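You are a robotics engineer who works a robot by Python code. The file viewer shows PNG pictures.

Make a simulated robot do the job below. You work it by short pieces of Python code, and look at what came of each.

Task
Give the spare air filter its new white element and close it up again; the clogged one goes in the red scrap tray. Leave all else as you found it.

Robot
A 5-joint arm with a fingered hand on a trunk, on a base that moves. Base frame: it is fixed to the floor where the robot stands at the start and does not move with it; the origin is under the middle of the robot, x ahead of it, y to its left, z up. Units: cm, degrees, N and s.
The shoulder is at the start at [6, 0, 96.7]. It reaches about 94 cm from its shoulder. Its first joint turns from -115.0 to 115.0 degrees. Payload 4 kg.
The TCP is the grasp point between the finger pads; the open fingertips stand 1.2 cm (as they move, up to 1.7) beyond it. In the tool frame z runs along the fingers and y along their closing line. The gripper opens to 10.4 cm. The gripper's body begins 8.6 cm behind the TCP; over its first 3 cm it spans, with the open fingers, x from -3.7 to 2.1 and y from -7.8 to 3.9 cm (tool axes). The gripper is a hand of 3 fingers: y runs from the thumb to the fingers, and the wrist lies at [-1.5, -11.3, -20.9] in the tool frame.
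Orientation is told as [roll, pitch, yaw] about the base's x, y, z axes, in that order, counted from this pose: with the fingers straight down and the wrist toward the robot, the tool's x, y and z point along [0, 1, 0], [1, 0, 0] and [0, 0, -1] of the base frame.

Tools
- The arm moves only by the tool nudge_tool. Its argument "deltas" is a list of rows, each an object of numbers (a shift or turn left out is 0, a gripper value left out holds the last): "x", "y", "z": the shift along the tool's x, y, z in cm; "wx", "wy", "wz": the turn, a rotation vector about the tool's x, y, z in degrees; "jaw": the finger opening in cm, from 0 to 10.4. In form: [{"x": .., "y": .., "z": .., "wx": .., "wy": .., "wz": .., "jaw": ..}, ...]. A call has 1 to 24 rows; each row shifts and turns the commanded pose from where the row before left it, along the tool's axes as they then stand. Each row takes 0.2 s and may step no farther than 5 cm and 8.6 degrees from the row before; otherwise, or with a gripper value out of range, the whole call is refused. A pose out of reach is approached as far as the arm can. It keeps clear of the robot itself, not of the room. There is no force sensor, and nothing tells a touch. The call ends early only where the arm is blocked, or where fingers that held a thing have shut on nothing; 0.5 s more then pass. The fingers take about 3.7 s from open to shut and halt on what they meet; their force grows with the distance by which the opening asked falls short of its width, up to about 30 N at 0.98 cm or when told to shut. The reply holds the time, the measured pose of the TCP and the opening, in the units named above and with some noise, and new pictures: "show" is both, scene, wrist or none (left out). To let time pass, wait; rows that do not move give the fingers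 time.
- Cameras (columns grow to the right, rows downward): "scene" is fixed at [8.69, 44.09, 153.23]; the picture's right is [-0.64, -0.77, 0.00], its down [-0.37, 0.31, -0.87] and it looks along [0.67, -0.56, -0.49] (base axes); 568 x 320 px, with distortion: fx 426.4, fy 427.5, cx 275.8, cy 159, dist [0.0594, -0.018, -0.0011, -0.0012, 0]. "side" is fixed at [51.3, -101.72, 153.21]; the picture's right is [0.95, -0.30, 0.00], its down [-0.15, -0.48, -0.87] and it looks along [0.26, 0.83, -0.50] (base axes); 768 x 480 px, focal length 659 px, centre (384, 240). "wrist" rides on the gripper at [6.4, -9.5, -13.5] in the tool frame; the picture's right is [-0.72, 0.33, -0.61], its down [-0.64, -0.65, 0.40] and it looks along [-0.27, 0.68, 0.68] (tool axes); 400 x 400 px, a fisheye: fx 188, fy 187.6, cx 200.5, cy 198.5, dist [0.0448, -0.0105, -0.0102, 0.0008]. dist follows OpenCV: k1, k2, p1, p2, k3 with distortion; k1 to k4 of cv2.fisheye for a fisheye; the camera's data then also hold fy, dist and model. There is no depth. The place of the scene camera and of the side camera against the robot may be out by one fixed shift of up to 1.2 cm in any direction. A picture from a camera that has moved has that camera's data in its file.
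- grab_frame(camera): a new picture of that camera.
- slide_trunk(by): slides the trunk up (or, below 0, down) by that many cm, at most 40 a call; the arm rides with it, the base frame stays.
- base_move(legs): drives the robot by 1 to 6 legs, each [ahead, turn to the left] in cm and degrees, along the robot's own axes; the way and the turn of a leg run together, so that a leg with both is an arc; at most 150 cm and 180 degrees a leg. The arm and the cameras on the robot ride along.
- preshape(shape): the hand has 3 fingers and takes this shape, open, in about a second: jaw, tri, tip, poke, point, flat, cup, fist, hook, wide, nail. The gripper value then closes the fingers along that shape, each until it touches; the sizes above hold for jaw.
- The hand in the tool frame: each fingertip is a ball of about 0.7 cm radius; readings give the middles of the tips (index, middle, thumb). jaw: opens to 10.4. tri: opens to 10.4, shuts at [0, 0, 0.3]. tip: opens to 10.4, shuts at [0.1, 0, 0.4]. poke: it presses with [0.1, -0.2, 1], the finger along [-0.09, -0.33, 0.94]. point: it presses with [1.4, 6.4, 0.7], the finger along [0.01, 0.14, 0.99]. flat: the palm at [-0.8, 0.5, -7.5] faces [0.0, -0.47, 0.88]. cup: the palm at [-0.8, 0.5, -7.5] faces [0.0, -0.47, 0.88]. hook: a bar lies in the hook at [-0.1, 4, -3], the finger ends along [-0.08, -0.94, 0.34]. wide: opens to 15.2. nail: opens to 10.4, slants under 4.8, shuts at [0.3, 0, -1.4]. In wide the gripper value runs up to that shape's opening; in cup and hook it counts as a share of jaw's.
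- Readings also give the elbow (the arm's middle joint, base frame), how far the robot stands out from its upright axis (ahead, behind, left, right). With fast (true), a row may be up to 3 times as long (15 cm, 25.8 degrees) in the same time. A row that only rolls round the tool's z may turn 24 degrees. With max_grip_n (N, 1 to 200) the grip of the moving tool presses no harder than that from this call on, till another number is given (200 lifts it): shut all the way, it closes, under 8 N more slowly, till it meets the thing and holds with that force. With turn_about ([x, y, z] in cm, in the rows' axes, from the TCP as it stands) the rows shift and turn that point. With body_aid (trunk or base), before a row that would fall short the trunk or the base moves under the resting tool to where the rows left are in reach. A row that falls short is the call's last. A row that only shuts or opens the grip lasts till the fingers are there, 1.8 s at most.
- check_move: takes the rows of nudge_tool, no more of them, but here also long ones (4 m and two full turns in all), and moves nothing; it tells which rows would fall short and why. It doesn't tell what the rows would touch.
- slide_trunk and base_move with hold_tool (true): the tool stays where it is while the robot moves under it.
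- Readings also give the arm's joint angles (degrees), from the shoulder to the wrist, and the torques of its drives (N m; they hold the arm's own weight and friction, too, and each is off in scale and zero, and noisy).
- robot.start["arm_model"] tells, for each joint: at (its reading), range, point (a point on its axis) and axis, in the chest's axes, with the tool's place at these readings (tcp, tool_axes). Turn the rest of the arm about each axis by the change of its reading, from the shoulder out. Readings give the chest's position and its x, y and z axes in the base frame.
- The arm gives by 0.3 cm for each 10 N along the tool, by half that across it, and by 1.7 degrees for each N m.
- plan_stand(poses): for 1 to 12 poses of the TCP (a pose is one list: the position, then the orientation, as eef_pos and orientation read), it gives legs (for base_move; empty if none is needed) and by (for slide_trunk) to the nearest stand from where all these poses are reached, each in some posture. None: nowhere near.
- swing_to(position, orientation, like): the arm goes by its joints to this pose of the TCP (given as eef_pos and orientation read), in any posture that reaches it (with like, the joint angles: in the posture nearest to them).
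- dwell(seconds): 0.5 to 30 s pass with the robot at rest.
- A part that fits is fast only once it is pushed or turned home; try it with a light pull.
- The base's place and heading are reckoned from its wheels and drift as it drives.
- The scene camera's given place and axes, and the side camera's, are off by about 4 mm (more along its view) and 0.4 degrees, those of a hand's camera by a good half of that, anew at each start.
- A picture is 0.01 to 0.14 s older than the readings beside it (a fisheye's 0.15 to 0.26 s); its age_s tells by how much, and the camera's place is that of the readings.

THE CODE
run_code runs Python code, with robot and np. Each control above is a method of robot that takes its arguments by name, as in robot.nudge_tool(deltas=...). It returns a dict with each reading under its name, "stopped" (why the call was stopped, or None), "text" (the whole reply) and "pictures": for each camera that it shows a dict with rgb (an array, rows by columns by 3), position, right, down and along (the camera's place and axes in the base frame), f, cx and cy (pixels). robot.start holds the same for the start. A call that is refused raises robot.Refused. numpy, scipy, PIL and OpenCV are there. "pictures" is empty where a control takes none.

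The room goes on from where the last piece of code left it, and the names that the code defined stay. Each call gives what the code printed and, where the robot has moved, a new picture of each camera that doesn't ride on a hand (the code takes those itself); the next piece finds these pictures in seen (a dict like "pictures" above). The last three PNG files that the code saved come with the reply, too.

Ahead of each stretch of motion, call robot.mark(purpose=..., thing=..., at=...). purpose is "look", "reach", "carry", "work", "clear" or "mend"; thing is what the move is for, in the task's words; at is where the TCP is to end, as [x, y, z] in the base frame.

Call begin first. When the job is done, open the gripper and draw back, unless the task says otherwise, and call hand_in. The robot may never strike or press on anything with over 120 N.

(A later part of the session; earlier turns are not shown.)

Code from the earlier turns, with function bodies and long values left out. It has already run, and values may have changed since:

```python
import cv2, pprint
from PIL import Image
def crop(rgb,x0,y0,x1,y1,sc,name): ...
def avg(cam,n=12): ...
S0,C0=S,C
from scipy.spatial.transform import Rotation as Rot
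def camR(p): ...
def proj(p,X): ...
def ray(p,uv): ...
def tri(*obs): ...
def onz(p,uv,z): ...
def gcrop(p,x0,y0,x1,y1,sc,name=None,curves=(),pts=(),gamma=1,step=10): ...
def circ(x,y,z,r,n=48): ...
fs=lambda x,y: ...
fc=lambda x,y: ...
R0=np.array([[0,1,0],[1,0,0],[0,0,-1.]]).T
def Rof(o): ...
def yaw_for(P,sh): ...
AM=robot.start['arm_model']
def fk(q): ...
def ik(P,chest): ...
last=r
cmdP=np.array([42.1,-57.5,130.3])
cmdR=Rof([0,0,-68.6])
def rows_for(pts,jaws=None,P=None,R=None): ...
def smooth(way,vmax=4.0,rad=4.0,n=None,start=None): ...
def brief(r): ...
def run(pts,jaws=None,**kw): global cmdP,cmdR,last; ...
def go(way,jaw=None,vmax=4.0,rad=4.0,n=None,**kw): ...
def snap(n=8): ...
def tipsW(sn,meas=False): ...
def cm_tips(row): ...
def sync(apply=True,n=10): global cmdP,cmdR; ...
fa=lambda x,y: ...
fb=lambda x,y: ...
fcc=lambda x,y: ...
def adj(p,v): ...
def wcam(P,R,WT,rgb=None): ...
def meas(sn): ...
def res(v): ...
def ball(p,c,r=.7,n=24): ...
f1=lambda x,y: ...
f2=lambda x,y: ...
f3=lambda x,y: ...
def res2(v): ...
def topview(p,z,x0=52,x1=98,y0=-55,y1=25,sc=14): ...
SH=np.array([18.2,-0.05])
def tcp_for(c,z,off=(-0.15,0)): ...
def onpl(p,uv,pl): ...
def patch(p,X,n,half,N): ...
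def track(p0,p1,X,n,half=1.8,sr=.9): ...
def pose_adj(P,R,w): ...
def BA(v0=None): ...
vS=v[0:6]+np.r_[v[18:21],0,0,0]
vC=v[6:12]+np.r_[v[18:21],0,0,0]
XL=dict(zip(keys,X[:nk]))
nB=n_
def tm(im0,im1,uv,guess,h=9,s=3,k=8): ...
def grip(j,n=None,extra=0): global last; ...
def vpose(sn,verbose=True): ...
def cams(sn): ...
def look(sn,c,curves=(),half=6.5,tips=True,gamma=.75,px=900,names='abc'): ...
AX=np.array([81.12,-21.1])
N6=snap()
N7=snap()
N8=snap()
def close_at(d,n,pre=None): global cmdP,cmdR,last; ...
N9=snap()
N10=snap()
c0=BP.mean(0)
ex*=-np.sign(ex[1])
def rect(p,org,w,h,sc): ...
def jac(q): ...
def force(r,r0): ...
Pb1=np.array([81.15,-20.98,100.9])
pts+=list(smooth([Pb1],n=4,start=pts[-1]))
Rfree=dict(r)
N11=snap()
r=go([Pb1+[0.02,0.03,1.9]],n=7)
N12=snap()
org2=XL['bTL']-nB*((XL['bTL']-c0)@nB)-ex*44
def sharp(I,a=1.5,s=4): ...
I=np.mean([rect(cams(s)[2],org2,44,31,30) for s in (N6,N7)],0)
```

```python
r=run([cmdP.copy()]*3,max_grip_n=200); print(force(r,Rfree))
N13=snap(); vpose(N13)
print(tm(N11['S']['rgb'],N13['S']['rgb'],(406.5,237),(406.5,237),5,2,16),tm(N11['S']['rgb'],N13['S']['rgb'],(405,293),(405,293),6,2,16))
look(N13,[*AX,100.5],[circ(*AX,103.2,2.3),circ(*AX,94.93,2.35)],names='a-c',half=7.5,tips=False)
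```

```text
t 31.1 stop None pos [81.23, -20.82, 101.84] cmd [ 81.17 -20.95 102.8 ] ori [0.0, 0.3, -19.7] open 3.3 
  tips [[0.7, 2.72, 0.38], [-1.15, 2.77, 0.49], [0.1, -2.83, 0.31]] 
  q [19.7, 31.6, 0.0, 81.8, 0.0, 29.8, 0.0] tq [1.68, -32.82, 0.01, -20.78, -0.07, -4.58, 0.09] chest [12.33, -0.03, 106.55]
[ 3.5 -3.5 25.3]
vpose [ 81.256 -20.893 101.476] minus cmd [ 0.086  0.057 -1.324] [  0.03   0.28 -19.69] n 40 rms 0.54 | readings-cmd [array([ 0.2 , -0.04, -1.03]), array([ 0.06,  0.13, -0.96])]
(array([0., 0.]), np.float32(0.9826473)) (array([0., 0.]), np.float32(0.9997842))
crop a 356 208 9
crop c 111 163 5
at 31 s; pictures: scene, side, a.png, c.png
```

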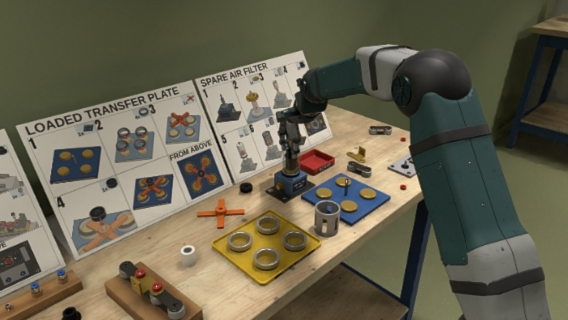

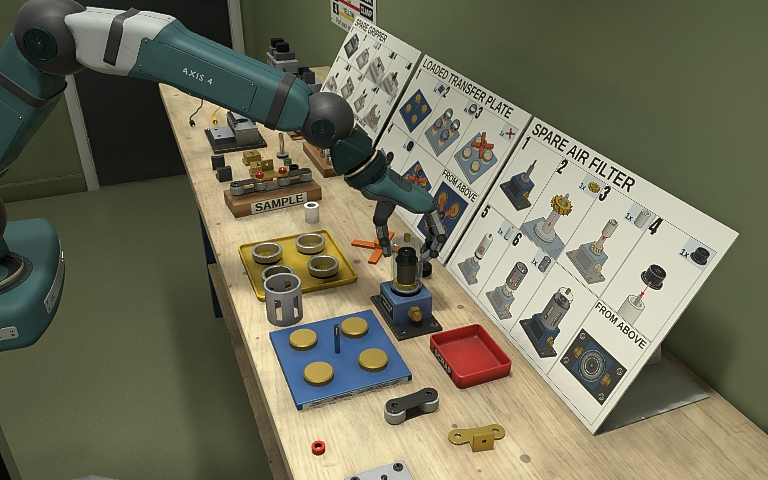

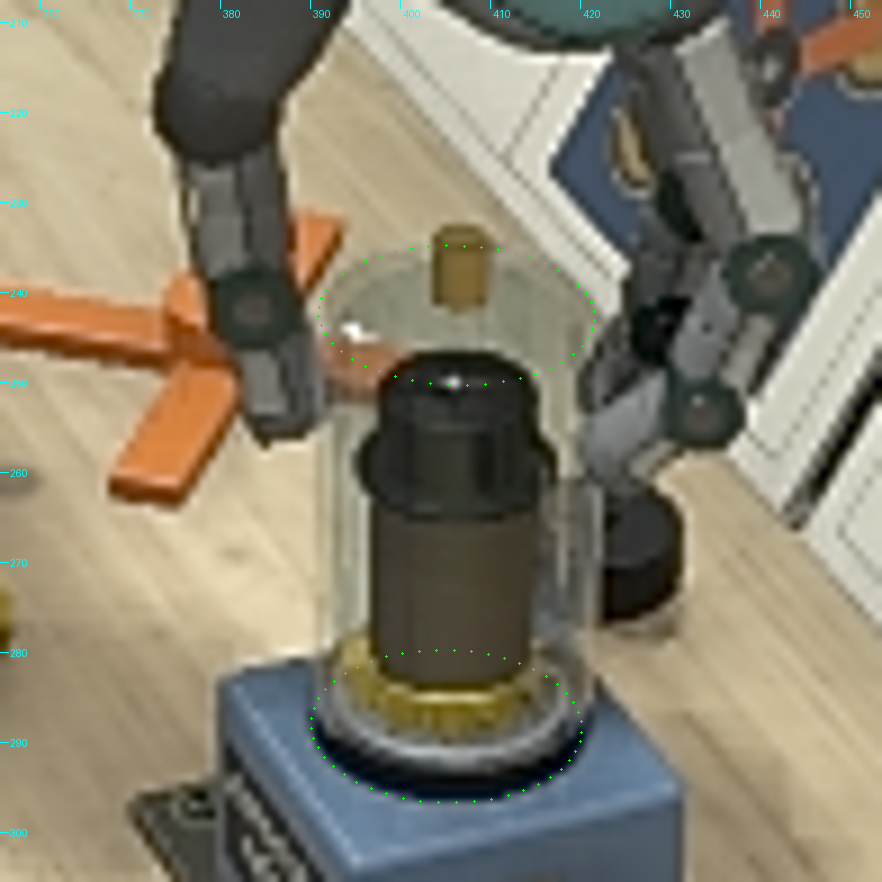

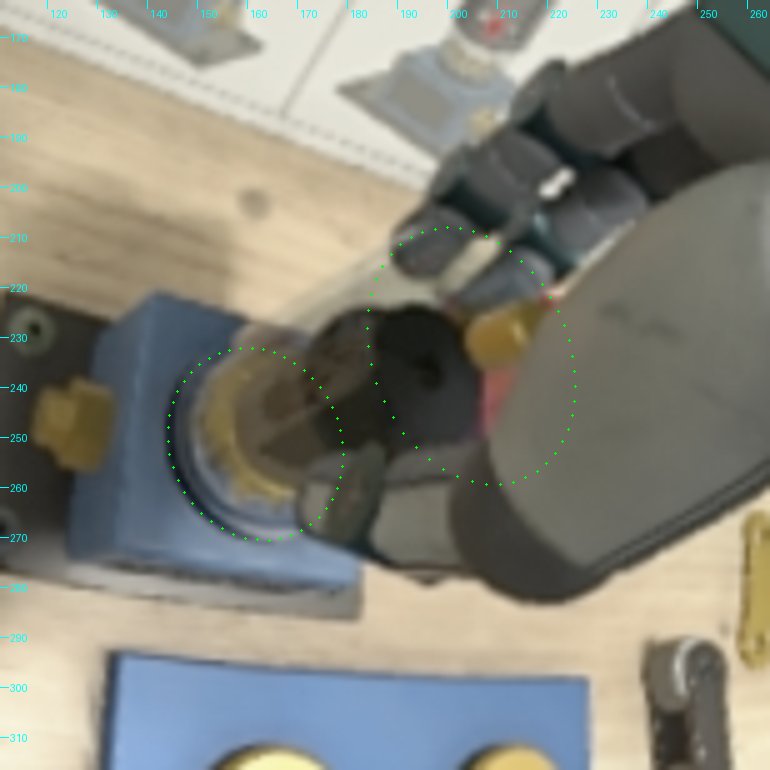

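```python
robot.mark(purpose='work',thing='clear bowl (pull it off its seal)',at=[81.12,-20.92,103.6])
tgt=np.array([81.12,-20.92,103.6])
r=run(list(smooth([tgt],n=4))+[tgt]); print(force(r,Rfree))
N14=snap(); vpose(N14)
print(tm(N11['S']['rgb'],N14['S']['rgb'],(406.5,237),(406.5,237),5,2,16),tm(N11['S']['rgb'],N14['S']['rgb'],(405,293),(405,293),6,2,16))
look(N14,[*AX,100.5],[circ(*AX,103.2,2.3),circ(*AX,94.93,2.35)],names='a-c',half=7.5,tips=False)
```

```text
t 32.1 stop None pos [81.28, -20.92, 102.83] cmd [ 81.12 -20.92 103.6 ] ori [0.0, 0.2, -19.6] open 3.29 
  tips [[0.77, 2.72, 0.39], [-1.15, 2.77, 0.49], [0.16, -2.78, 0.31]] 
  q [19.6, 31.1, 0.0, 81.2, 0.0, 30.8, 0.0] tq [2.59, -31.32, -0.26, -19.29, -0.13, -4.01, 0.04] chest [12.34, -0.02, 106.55]
[ 1.6 -4.1 23.1]
vpose [ 81.303 -20.864 102.36 ] minus cmd [ 0.183  0.056 -1.24 ] [-1.000e-02  6.000e-02 -1.965e+01] n 41 rms 0.56 | readings-cmd [array([ 0.27,  0.18, -0.86]), array([ 0.16,  0.  , -0.77])]
(array([0., 0.]), np.float32(0.9914948)) (array([0., 0.]), np.float32(0.9997905))
crop a 356 208 9
crop c 109 169 6
at 32 s; pictures: scene, side, a.png, c.png
```

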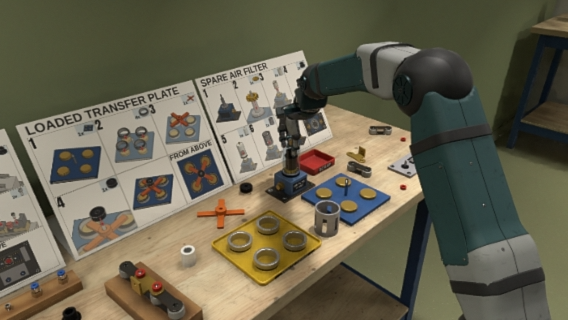

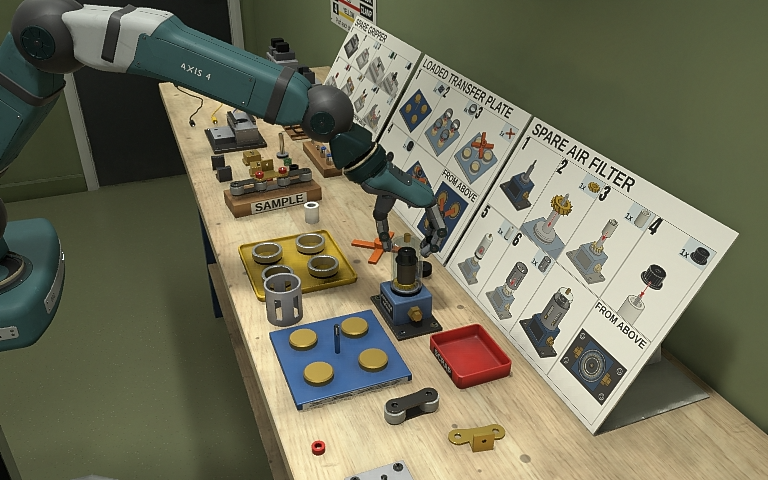

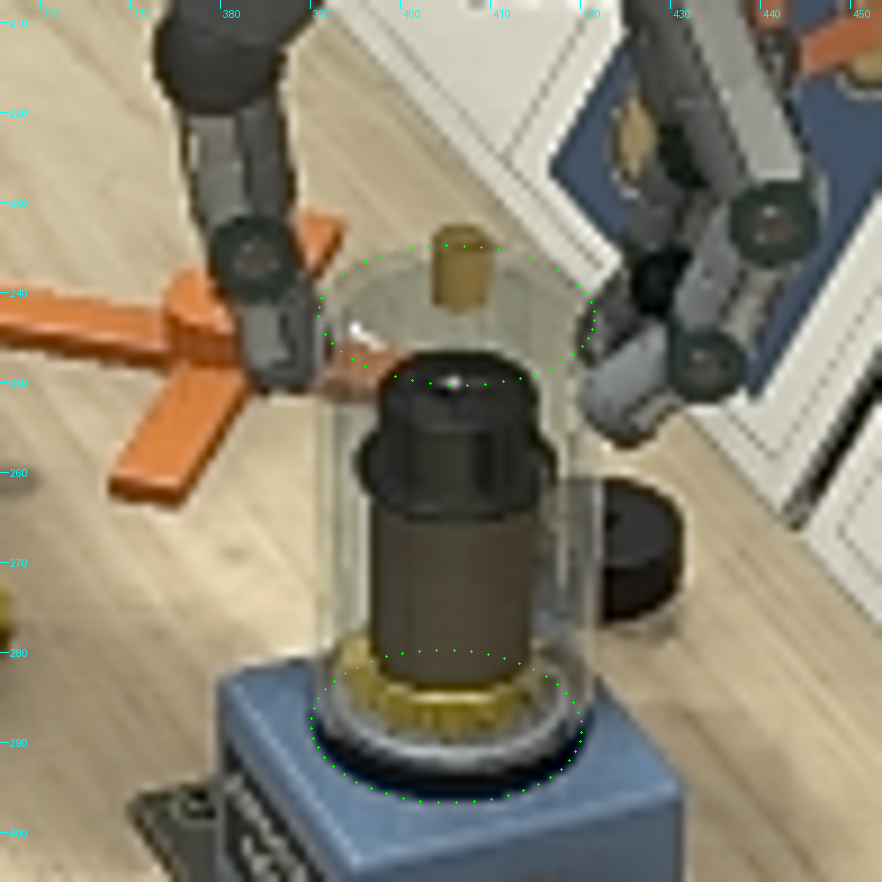

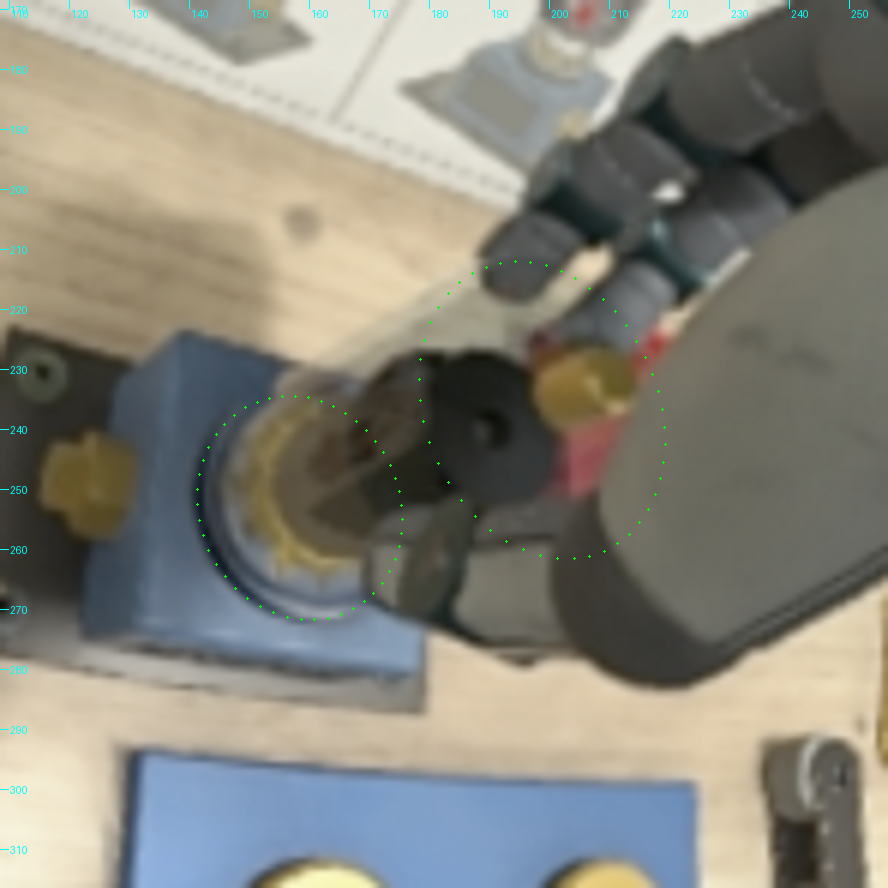

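```python
RAX=np.array(AM['tool_axes'])@np.array(AM['axis'][6]); RAX/=np.linalg.norm(RAX); RAX[0]=0; WR=np.array([-1.5,-11.3,-20.9]); print(RAX)
def pose_for(C_,roll=0,pitch=0,off=(0,0,0)):
    # tool point 'off' at C_; pitch>0 leans the fingers outward
    Rl=Rot.from_euler('y',-pitch,degrees=True).as_matrix()@R0@Rot.from_rotvec(RAX*roll,degrees=True).as_matrix(); yaw=0
    for i in range(30):
        R=Rot.from_euler('z',yaw).as_matrix()@Rl; P=np.array(C_,float)-R@np.array(off,float); W=P+R@WR; yaw=np.arctan2(W[1]-SH[1],W[0]-SH[0])
    return P,R
def rows_p(poses,jaws=None):
    P,R=cmdP.copy(),cmdR.copy(); rows=[]
    for i,(Q,Rn) in enumerate(poses):
        d=R.T@(Q-P); w=Rot.from_matrix(R.T@Rn).as_rotvec(degrees=True)
        row=dict(x=float(d[0]),y=float(d[1]),z=float(d[2]),wx=float(w[0]),wy=float(w[1]),wz=float(w[2]))
        if jaws is not None and jaws[i] is not None: row['jaw']=float(jaws[i])
        rows.append(row); P,R=Q,Rn
    return rows,P,R
def runp(poses,jaws=None,**kw):
    global cmdP,cmdR,last
    rows,P,R=rows_p(poses,jaws); r=robot.nudge_tool(deltas=rows,**kw); cmdP,cmdR=P,R; last=r; brief(r)
    if r['stopped']: print(r['text'])
    return r
sync(True,8)
og=np.array([-.15,0,.38]); Cg=cmdP+cmdR@og+[.06,0,0]
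poses=[pose_for(Cg+[0,0,dz],ro,0,og) for dz,ro in [(-.3,-1),(-.5,-5),(-.55,-10),(-.55,-15),(-.55,-19),(-.55,-20)]]
print(robot.check_move(deltas=rows_p(poses)[0])['text'])
robot.mark(purpose='work',thing='clear bowl (twist it loose)',at=poses[-1][0].tolist())
r=runp(poses); print(force(r,Rfree))
N15=snap(16); vpose(N15)
print(tm(N11['S']['rgb'],N15['S']['rgb'],(406.5,237),(406.5,237),5,2,16),tm(N11['S']['rgb'],N15['S']['rgb'],(405,293),(405,293),6,2,16))
look(N15,[*AX,100.5],[circ(*AX,103.2,2.3),circ(*AX,94.93,2.35)],names='a-c',half=7.5,tips=False)
def cmp2(a,b,box=(385,228,427,302),sc=11,name='b.png'):
    w=(box[2]-box[0])*sc; im=Image.new('RGB',(3*w,(box[3]-box[1])*sc))
    D=np.clip(128+4*(b['rgb'].astype(float)-a['rgb']),0,255).astype(np.uint8)
    for i,x in enumerate((a['rgb'],b['rgb'],D)): im.paste(gcrop(x,*box,sc,gamma=.7 if i<2 else 1),(i*w,0))
    im.save(name)
cmp2(N14['S'],N15['S'])
```

```text
[0.         0.6018069  0.79864163]
sync [ 81.116 -20.925 103.644] was [ 81.12 -20.92 103.6 ] [ -0.026   0.078 -19.64 ] was yaw -19.647 rms 0.066 48
every row is in reach
fingertips at the last pose, as now bent (base frame): [[83.9, -20.2, 102.4], [83.9, -22.2, 102.7], [78.4, -20.7, 102.8]]
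t 33.6 stop None pos [81.25, -21.02, 102.68] cmd [ 81.15 -20.84 103.05] ori [-11.8, 1.5, -3.1] open 3.32 
  tips [[0.52, 2.79, 0.46], [-1.33, 2.54, 0.38], [0.88, -2.74, 0.38]] 
  q [18.7, 31.5, 0.0, 80.4, 0.0, 30.8, -19.7] tq [2.85, -23.29, -0.26, -13.4, -0.11, -2.15, -0.53] chest [12.31, -0.07, 106.64]
[-1.2 -5.1 11.4]
vpose [ 81.27 -21.08 102.46] minus cmd [ 0.125 -0.238 -0.594] [-11.17   1.29  -3.95] n 39 rms 0.9 | readings-cmd [array([ 0.14, -0.08, -0.41]), array([ 0.1 , -0.18, -0.37])]
(array([0.    , 0.0625]), np.float32(0.5770866)) (array([0., 0.]), np.float32(0.9998531))
crop a 356 208 9
crop c 104 165 6
at 34 s; pictures: scene, side, a.png, c.png, b.png
```

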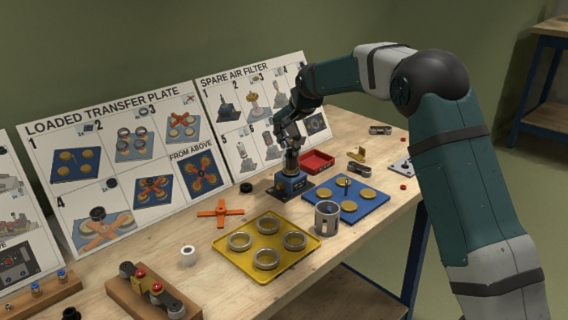

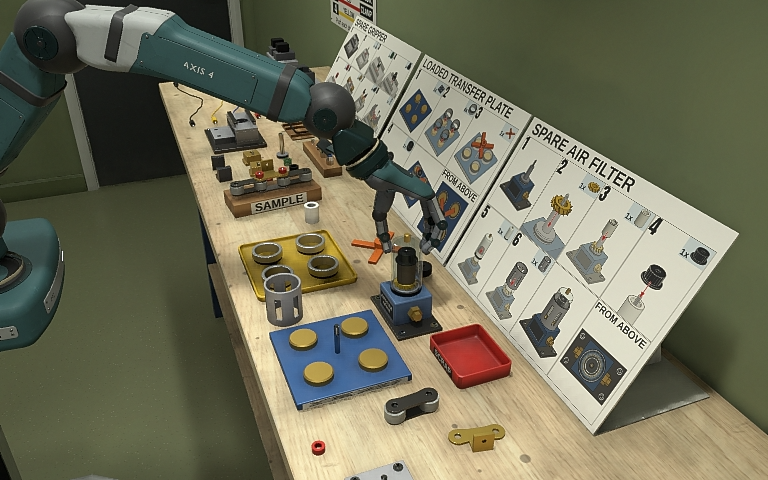

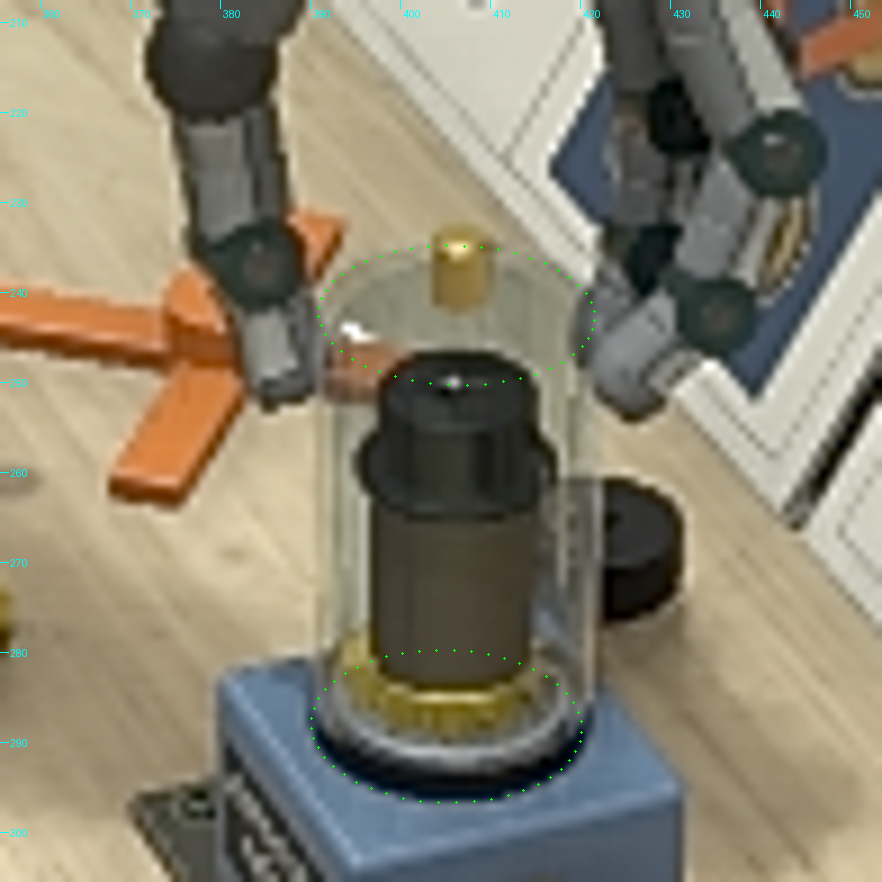

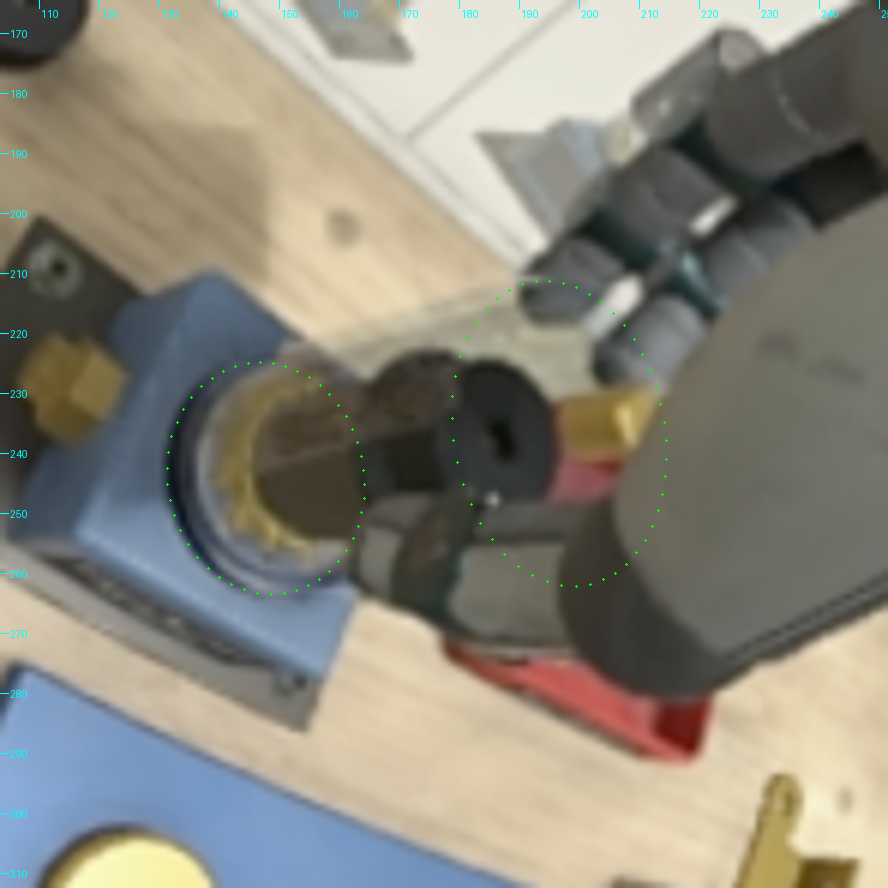

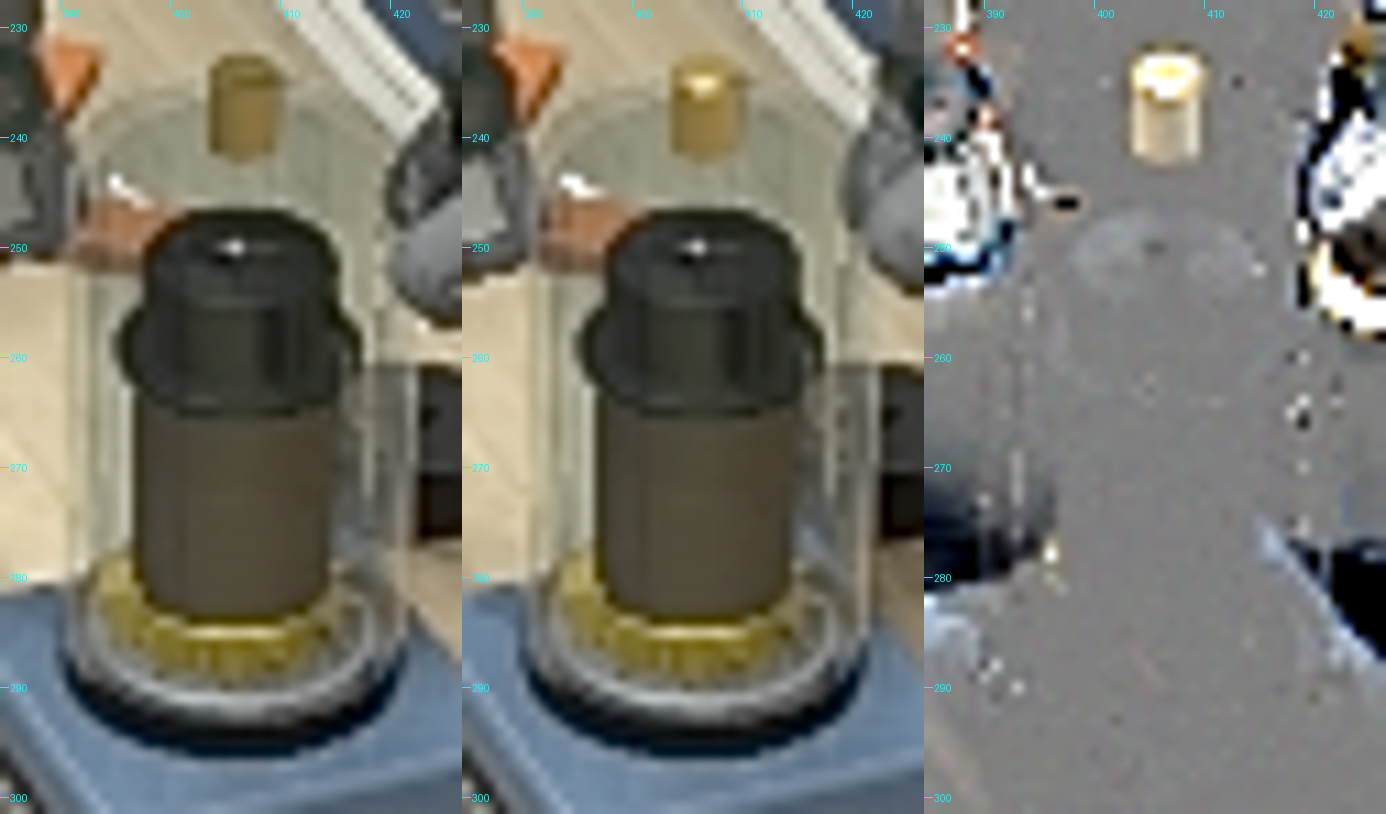

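```python
box=(385,228,427,302); sc=7; prs=[(N8,N9),(N9,N10),(N9,N11),(N11,N13),(N13,N14),(N14,N15)]
im=Image.new('RGB',(42*sc*3,74*sc*2))
for i,(a,b) in enumerate(prs):
    A=a['S']['rgb'].astype(float);B=b['S']['rgb'].astype(float); D=np.clip(128+8*(B-A),0,255).astype(np.uint8); im.paste(gcrop(D,*box,sc),((i%3)*42*sc,(i//3)*74*sc))
im.save('a.png')
def wrench(r,r0):
    q=r['joint angles']; p0,R=fk(q); J=[]
    for i in (0,1,3,5,6):
        qq=list(q); qq[i]+=.01; p,R2=fk(qq); J.append(np.r_[(p+R2@og-p0-R@og)/100,Rot.from_matrix(R2@R.T).as_rotvec()]/np.radians(.01))
    J=np.array(J); dt=(np.array(r['joint torques'])-r0['joint torques'])[[0,1,3,5,6]]; Sg=np.diag(np.array([.4,.6,.5,.15,.04])**2); Pr=np.diag(np.array([15,15,40,.2,.2,.6])**2)
    return (Pr@J.T@np.linalg.solve(J@Pr@J.T+Sg,dt)).round(2)
for s in (N9,N10,N11,N12,N13,N14,N15): print(wrench(s['r'],Rfree))
print(last['text'])
```

```text
[ 0.31 -0.4  -0.01  0.03  0.07 -0.05]
[ 0.99 -2.88 12.28  0.02  0.04 -0.06]
[-2.9  -0.57  0.23  0.04  0.09 -0.05]
[ 1.590e+00 -3.100e-01  2.442e+01 -2.000e-02 -7.000e-02 -3.000e-02]
[ 3.55 -3.29 25.28 -0.   -0.    0.03]
[ 1.590e+00 -4.010e+00  2.313e+01 -0.000e+00 -1.000e-02 -2.000e-02]
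[-0.75 -4.22 11.35 -0.02  0.03  0.34]
time_s: 33.6
eef_pos: [81.25, -21.02, 102.68]
orientation: [-11.8, 1.5, -3.1]
opening: 3.32
shape: jaw
fingertips: [[0.52, 2.79, 0.46], [-1.33, 2.54, 0.38], [0.88, -2.74, 0.38]]
joint angles: [18.7, 31.5, 0.0, 80.4, 0.0, 30.8, -19.7]
joint torques: [2.85, -23.29, -0.26, -13.4, -0.11, -2.15, -0.53]
elbow: [38.18, -6.73, 133.53]
joints allow a turn about the tool's z of: [0.0, 0.0]
trunk travel left (down, up): [-58.0, 41.0]
robot x, y, heading: [12.2, -0.13, 0.0]
stands out: [75.4, 28.6, 32.6, 32.6]
chest position: [12.31, -0.07, 106.64]
chest axes: [[1.0, 0.0007, -0.0013], [-0.0007, 1.0, -0.0001], [0.0013, 0.0001, 1.0]]
at 34 s; pictures: a.png
```

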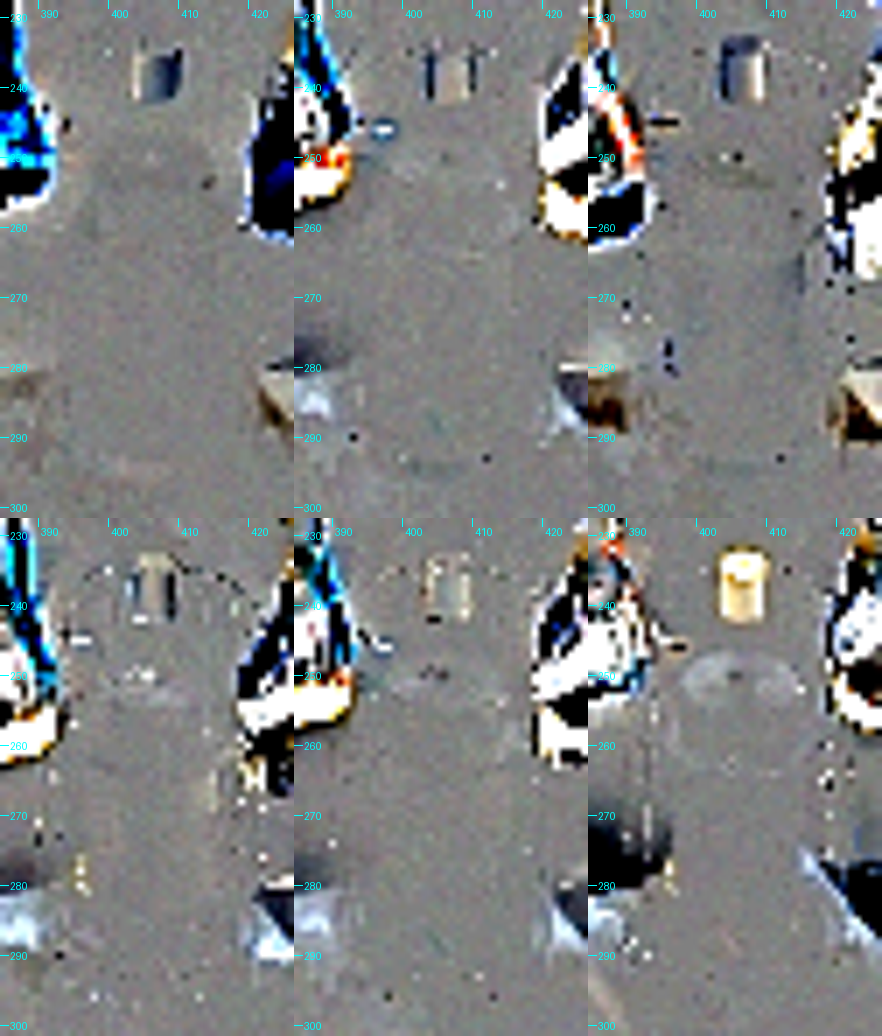

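```python
sync(True,8)
C1=cmdP+cmdR@og; ey_=np.array([np.cos(np.radians(-19.65)),np.sin(np.radians(-19.65)),0]); ex_=np.array([-ey_[1],ey_[0],0])
seq=[(0,0,-16),(-.1,0,-10),(-.3,0,-4),(-.5,.1,0),(-.6,.3,0),(-.6,.55,0),(-.6,.8,0),(-.6,1.0,0),(-.6,1.0,0)]
poses=[pose_for(C1+ey_*a+ex_*.05+[0,0,dz],ro,0,og) for a,dz,ro in seq]
robot.mark(purpose='work',thing='clear bowl (rock and pull it off its seal)',at=poses[-1][0].tolist())
r=runp(poses); print(wrench(r,Rfree))
N16=snap(); vpose(N16)
print(tm(N11['S']['rgb'],N16['S']['rgb'],(406.5,237),(406.5,237),5,2,16),tm(N11['S']['rgb'],N16['S']['rgb'],(405,293),(405,293),6,2,16))
look(N16,[*AX,100.5],[circ(*AX,103.2,2.3),circ(*AX,94.93,2.35)],names='a-c',half=7.5,tips=False)
```

```text
sync [ 81.161 -20.796 103.076] was [ 81.145 -20.842 103.055] [-11.931   1.725  -2.589] was yaw -2.589 rms 0.087 48
t 35.5 stop None pos [81.15, -20.56, 103.0] cmd [ 80.64 -20.63 104.12] ori [-0.3, 0.0, -19.4] open 3.49 
  tips [[0.69, 2.85, 0.5], [-1.11, 3.08, 0.54], [-0.1, -2.55, 0.31]] 
  q [19.5, 30.2, 0.0, 82.0, 0.0, 30.7, -0.3] tq [3.11, -30.65, -0.25, -16.77, -0.11, -1.6, 0.06] chest [12.4, -0.04, 106.64]
[-8.81 -1.1  23.67  0.05  0.08 -0.2 ]
vpose [ 81.112 -20.691 102.622] minus cmd [ 0.47  -0.06  -1.493] [ -0.17  -0.09 -19.33] n 41 rms 0.55 | readings-cmd [array([ 0.5 , -0.08, -1.08]), array([ 0.51,  0.07, -1.12])]
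(array([-0.125 , -0.0625]), np.float32(0.9500408)) (array([0., 0.]), np.float32(0.99843925))
crop a 356 208 9
crop c 111 170 6
at 36 s; pictures: scene, side, a.png, c.png
```

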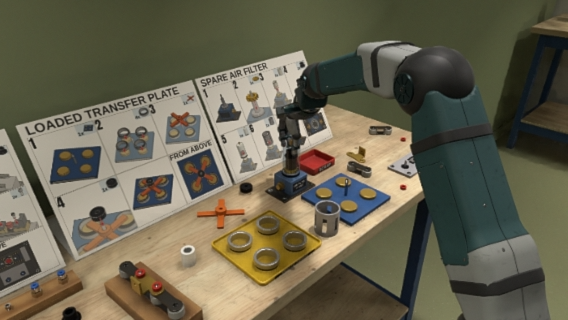

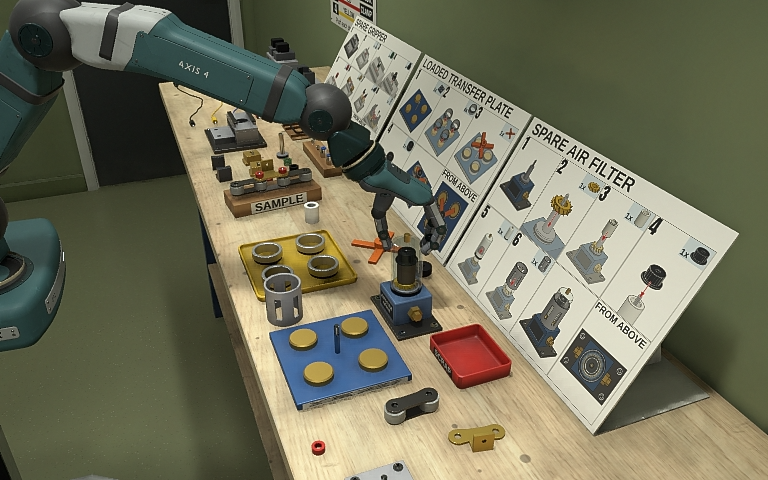

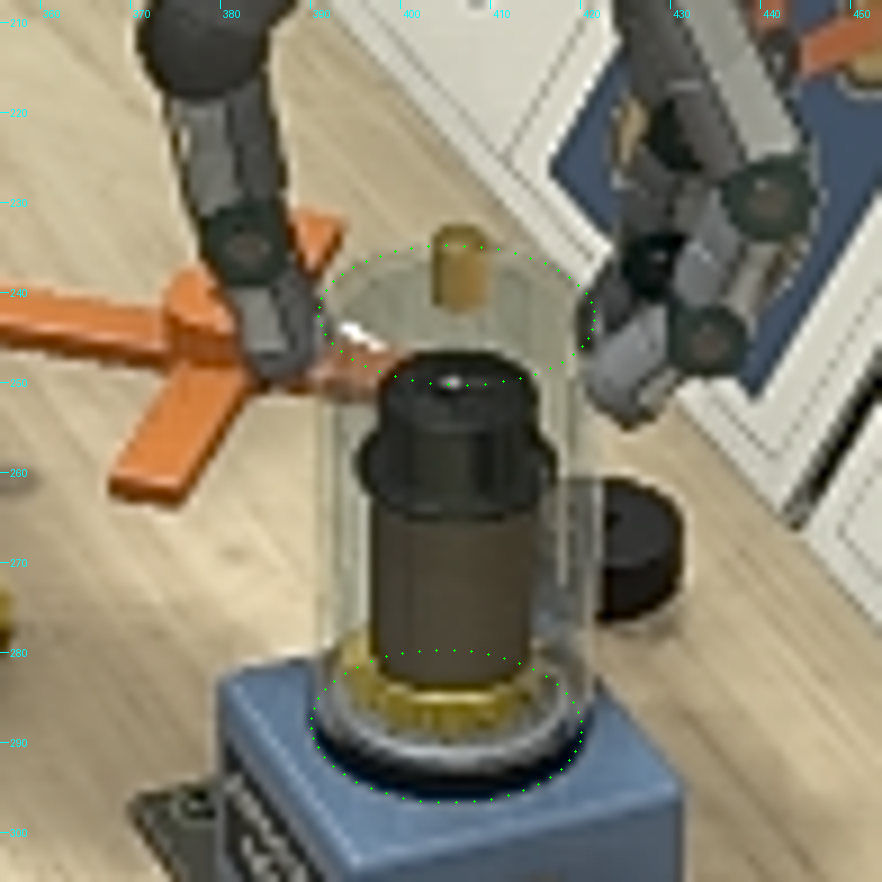

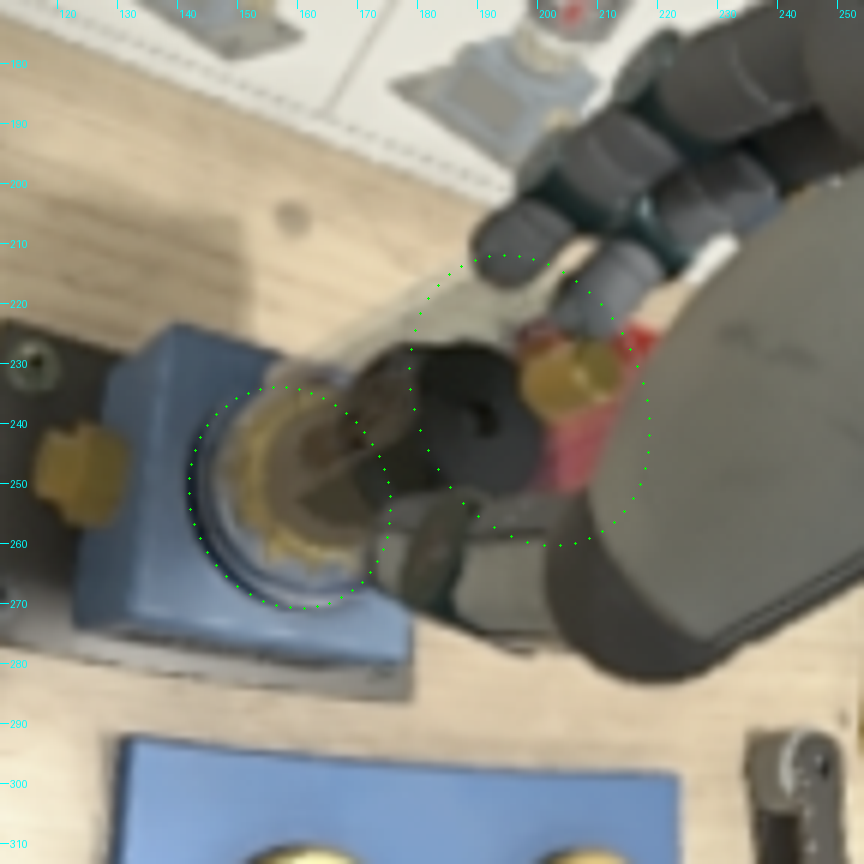

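```python
sync(True,8)
Pb2=np.array([81.15,-20.96,98.6])
robot.mark(purpose='mend',thing='clear bowl (grip slid; take it deeper)',at=Pb2.tolist())
pts=[np.array([80.9,-20.8,103.5]),np.array([81.15,-20.96,103.0]),np.array([81.15,-20.96,102.9]),np.array([81.15,-20.96,102.8])]; pts+=list(smooth([Pb2],n=5,start=pts[-1]))
r=run(pts,[None]+[5.6]*(len(pts)-1))
Rfree=dict(r); N17a=snap(4)
r=grip(0,200)
r=run([cmdP.copy()]*3)
N17=snap(); vpose(N17); print(wrench(r,Rfree))
look(N17,[*AX,100.5],[circ(*AX,103.2,2.3),circ(*AX,94.93,2.35)],names='a-c',half=9,tips=True)
```

```text
sync [ 80.583 -20.625 104.093] was [ 80.643 -20.631 104.116] [  0.08   -0.042 -19.548] was yaw -19.549 rms 0.057 48
t 37.6 stop None pos [81.21, -20.96, 98.56] cmd [ 81.15 -20.96  98.6 ] ori [-0.1, -0.1, -19.7] open 5.68 
  tips [[0.67, 3.48, 0.44], [-1.09, 3.58, 0.44], [-0.03, -3.59, 0.36]] 
  q [19.7, 33.7, 0.0, 84.4, 0.0, 24.8, -0.1] tq [0.77, -15.76, -0.04, -8.0, -0.1, -0.76, -0.08] chest [12.2, -0.02, 106.67]
t 39.1 stop None pos [81.26, -20.93, 98.58] cmd [ 81.15 -20.96  98.6 ] ori [-0.1, -0.1, -19.7] open 3.76 
  tips [[0.57, 2.87, 0.46], [-1.19, 2.86, 0.36], [0.04, -2.77, 0.26]] 
  q [19.7, 33.7, 0.0, 84.3, 0.0, 24.8, -0.1] tq [0.11, -15.28, 0.02, -7.9, -0.13, -0.5, -0.06] chest [12.21, -0.03, 106.67]
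t 39.9 stop None pos [81.23, -20.76, 98.57] cmd [ 81.15 -20.96  98.6 ] ori [-0.1, -0.1, -19.7] open 3.75 
  tips [[0.57, 2.87, 0.46], [-1.19, 2.86, 0.36], [0.04, -2.77, 0.26]] 
  q [19.7, 33.7, 0.0, 84.3, 0.0, 24.9, -0.1] tq [0.23, -15.51, -0.18, -7.92, -0.1, -0.57, 0.01] chest [12.2, -0.03, 106.67]
vpose [ 81.178 -20.905  98.268] minus cmd [ 0.028  0.055 -0.332] [ -0.05  -0.15 -19.56] n 34 rms 0.6 | readings-cmd [array([0.12, 0.16, 0.02]), array([ 0.08,  0.2 , -0.03])]
[-0.25  1.06 -0.09  0.02  0.02 -0.07]
crop a 346 198 7
crop c 104 124 4
at 40 s; pictures: scene, side, a.png, c.png
```

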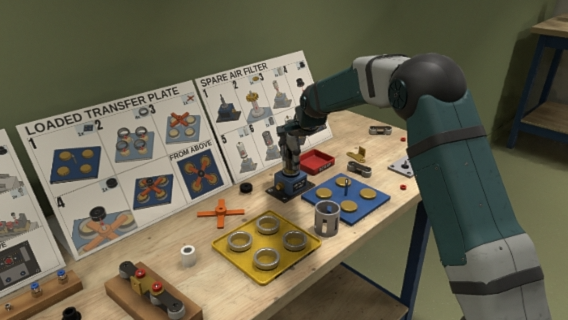

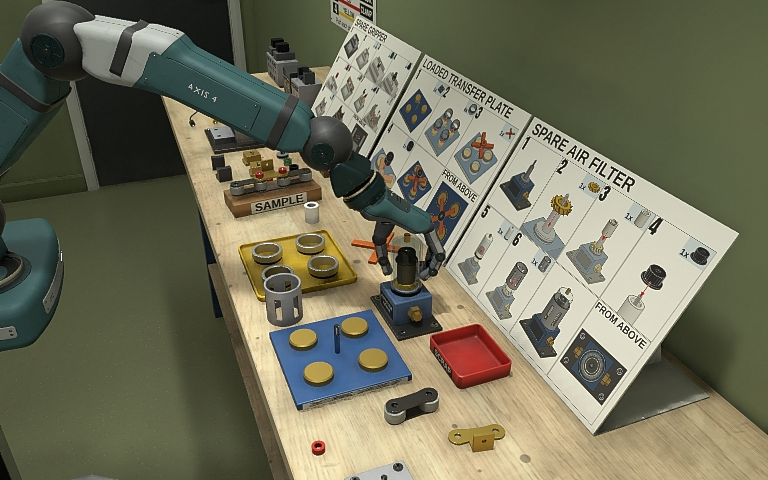

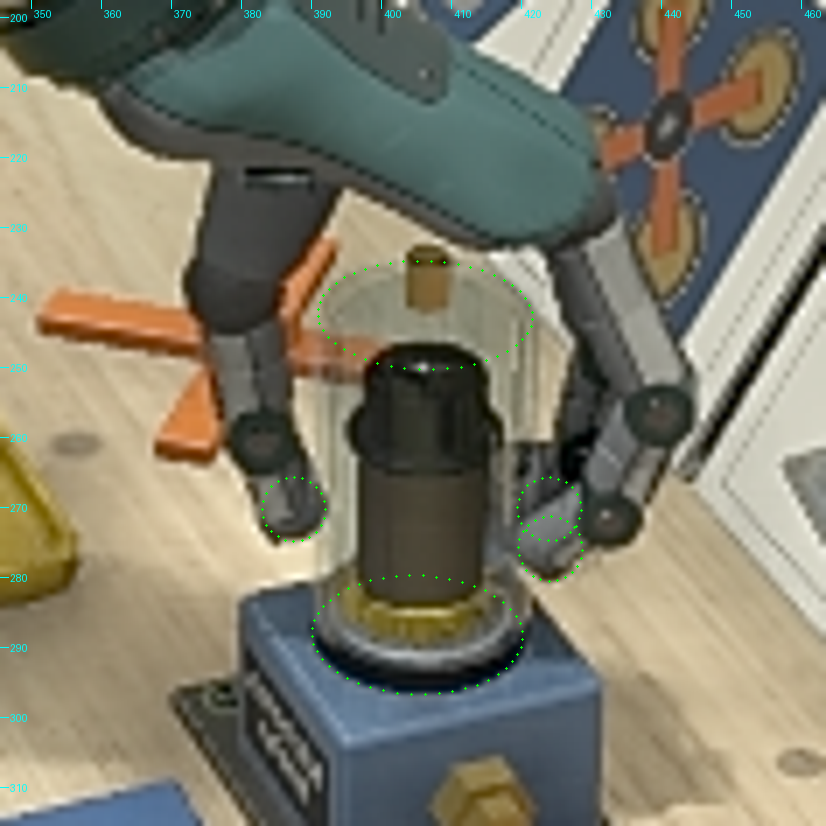

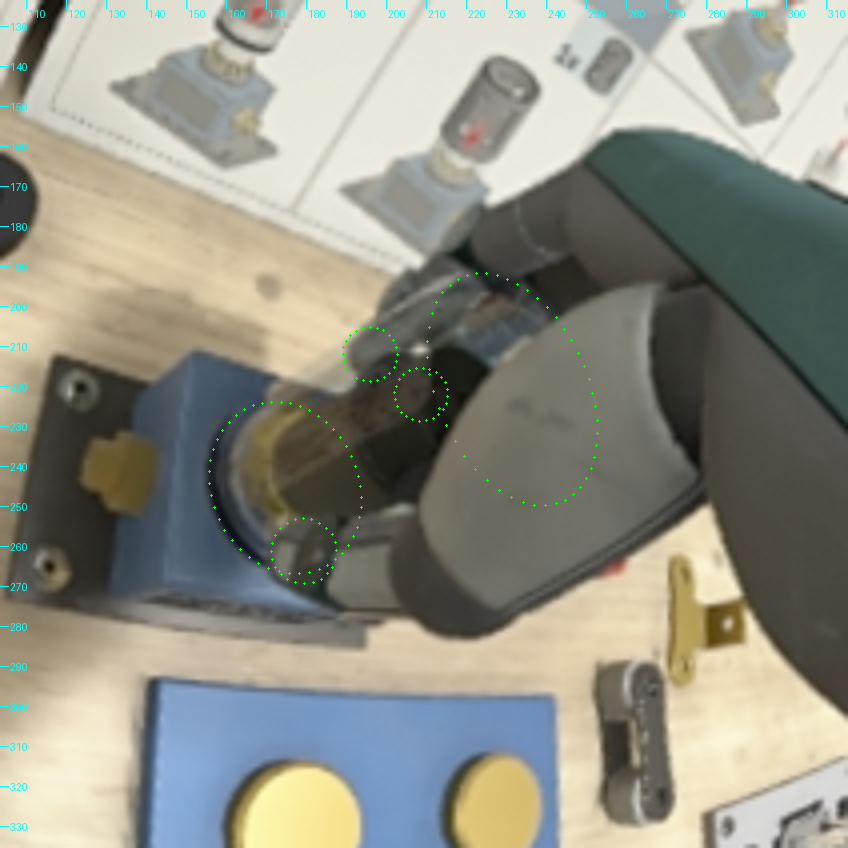

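```python
tgt=Pb2+[0,0,3.2]
robot.mark(purpose='work',thing='clear bowl (tug it off its seal)',at=tgt.tolist())
r=run([tgt,tgt,tgt]); print(wrench(r,Rfree))
N18=snap(); vpose(N18)
look(N18,[*AX,101.5],[circ(*AX,103.2,2.3),circ(*AX,94.93,2.35)],names='a-c',half=9,tips=False)
```

```text
t 40.6 stop None pos [81.21, -20.85, 100.29] cmd [ 81.15 -20.96 101.8 ] ori [-0.2, 0.7, -19.5] open 3.45 
  tips [[0.54, 2.86, 0.42], [-1.3, 2.79, 0.49], [0.09, -2.79, 0.35]] 
  q [19.6, 32.5, 0.0, 82.6, 0.0, 28.5, -0.1] tq [1.54, -32.66, -0.12, -19.99, -0.11, -4.56, 0.14] chest [12.41, 0.0, 106.67]
[ 3.76e+00 -2.44e+00  2.45e+01 -2.00e-02 -7.00e-02 -2.00e-02]
vpose [ 81.223 -20.835  99.933] minus cmd [ 0.073  0.125 -1.867] [ -0.06   0.61 -19.54] n 35 rms 0.62 | readings-cmd [array([ 0.23,  0.02, -1.3 ]), array([ 0.06,  0.11, -1.51])]
crop a 347 193 7
crop c 102 130 4
at 41 s; pictures: scene, side, a.png, c.png
```

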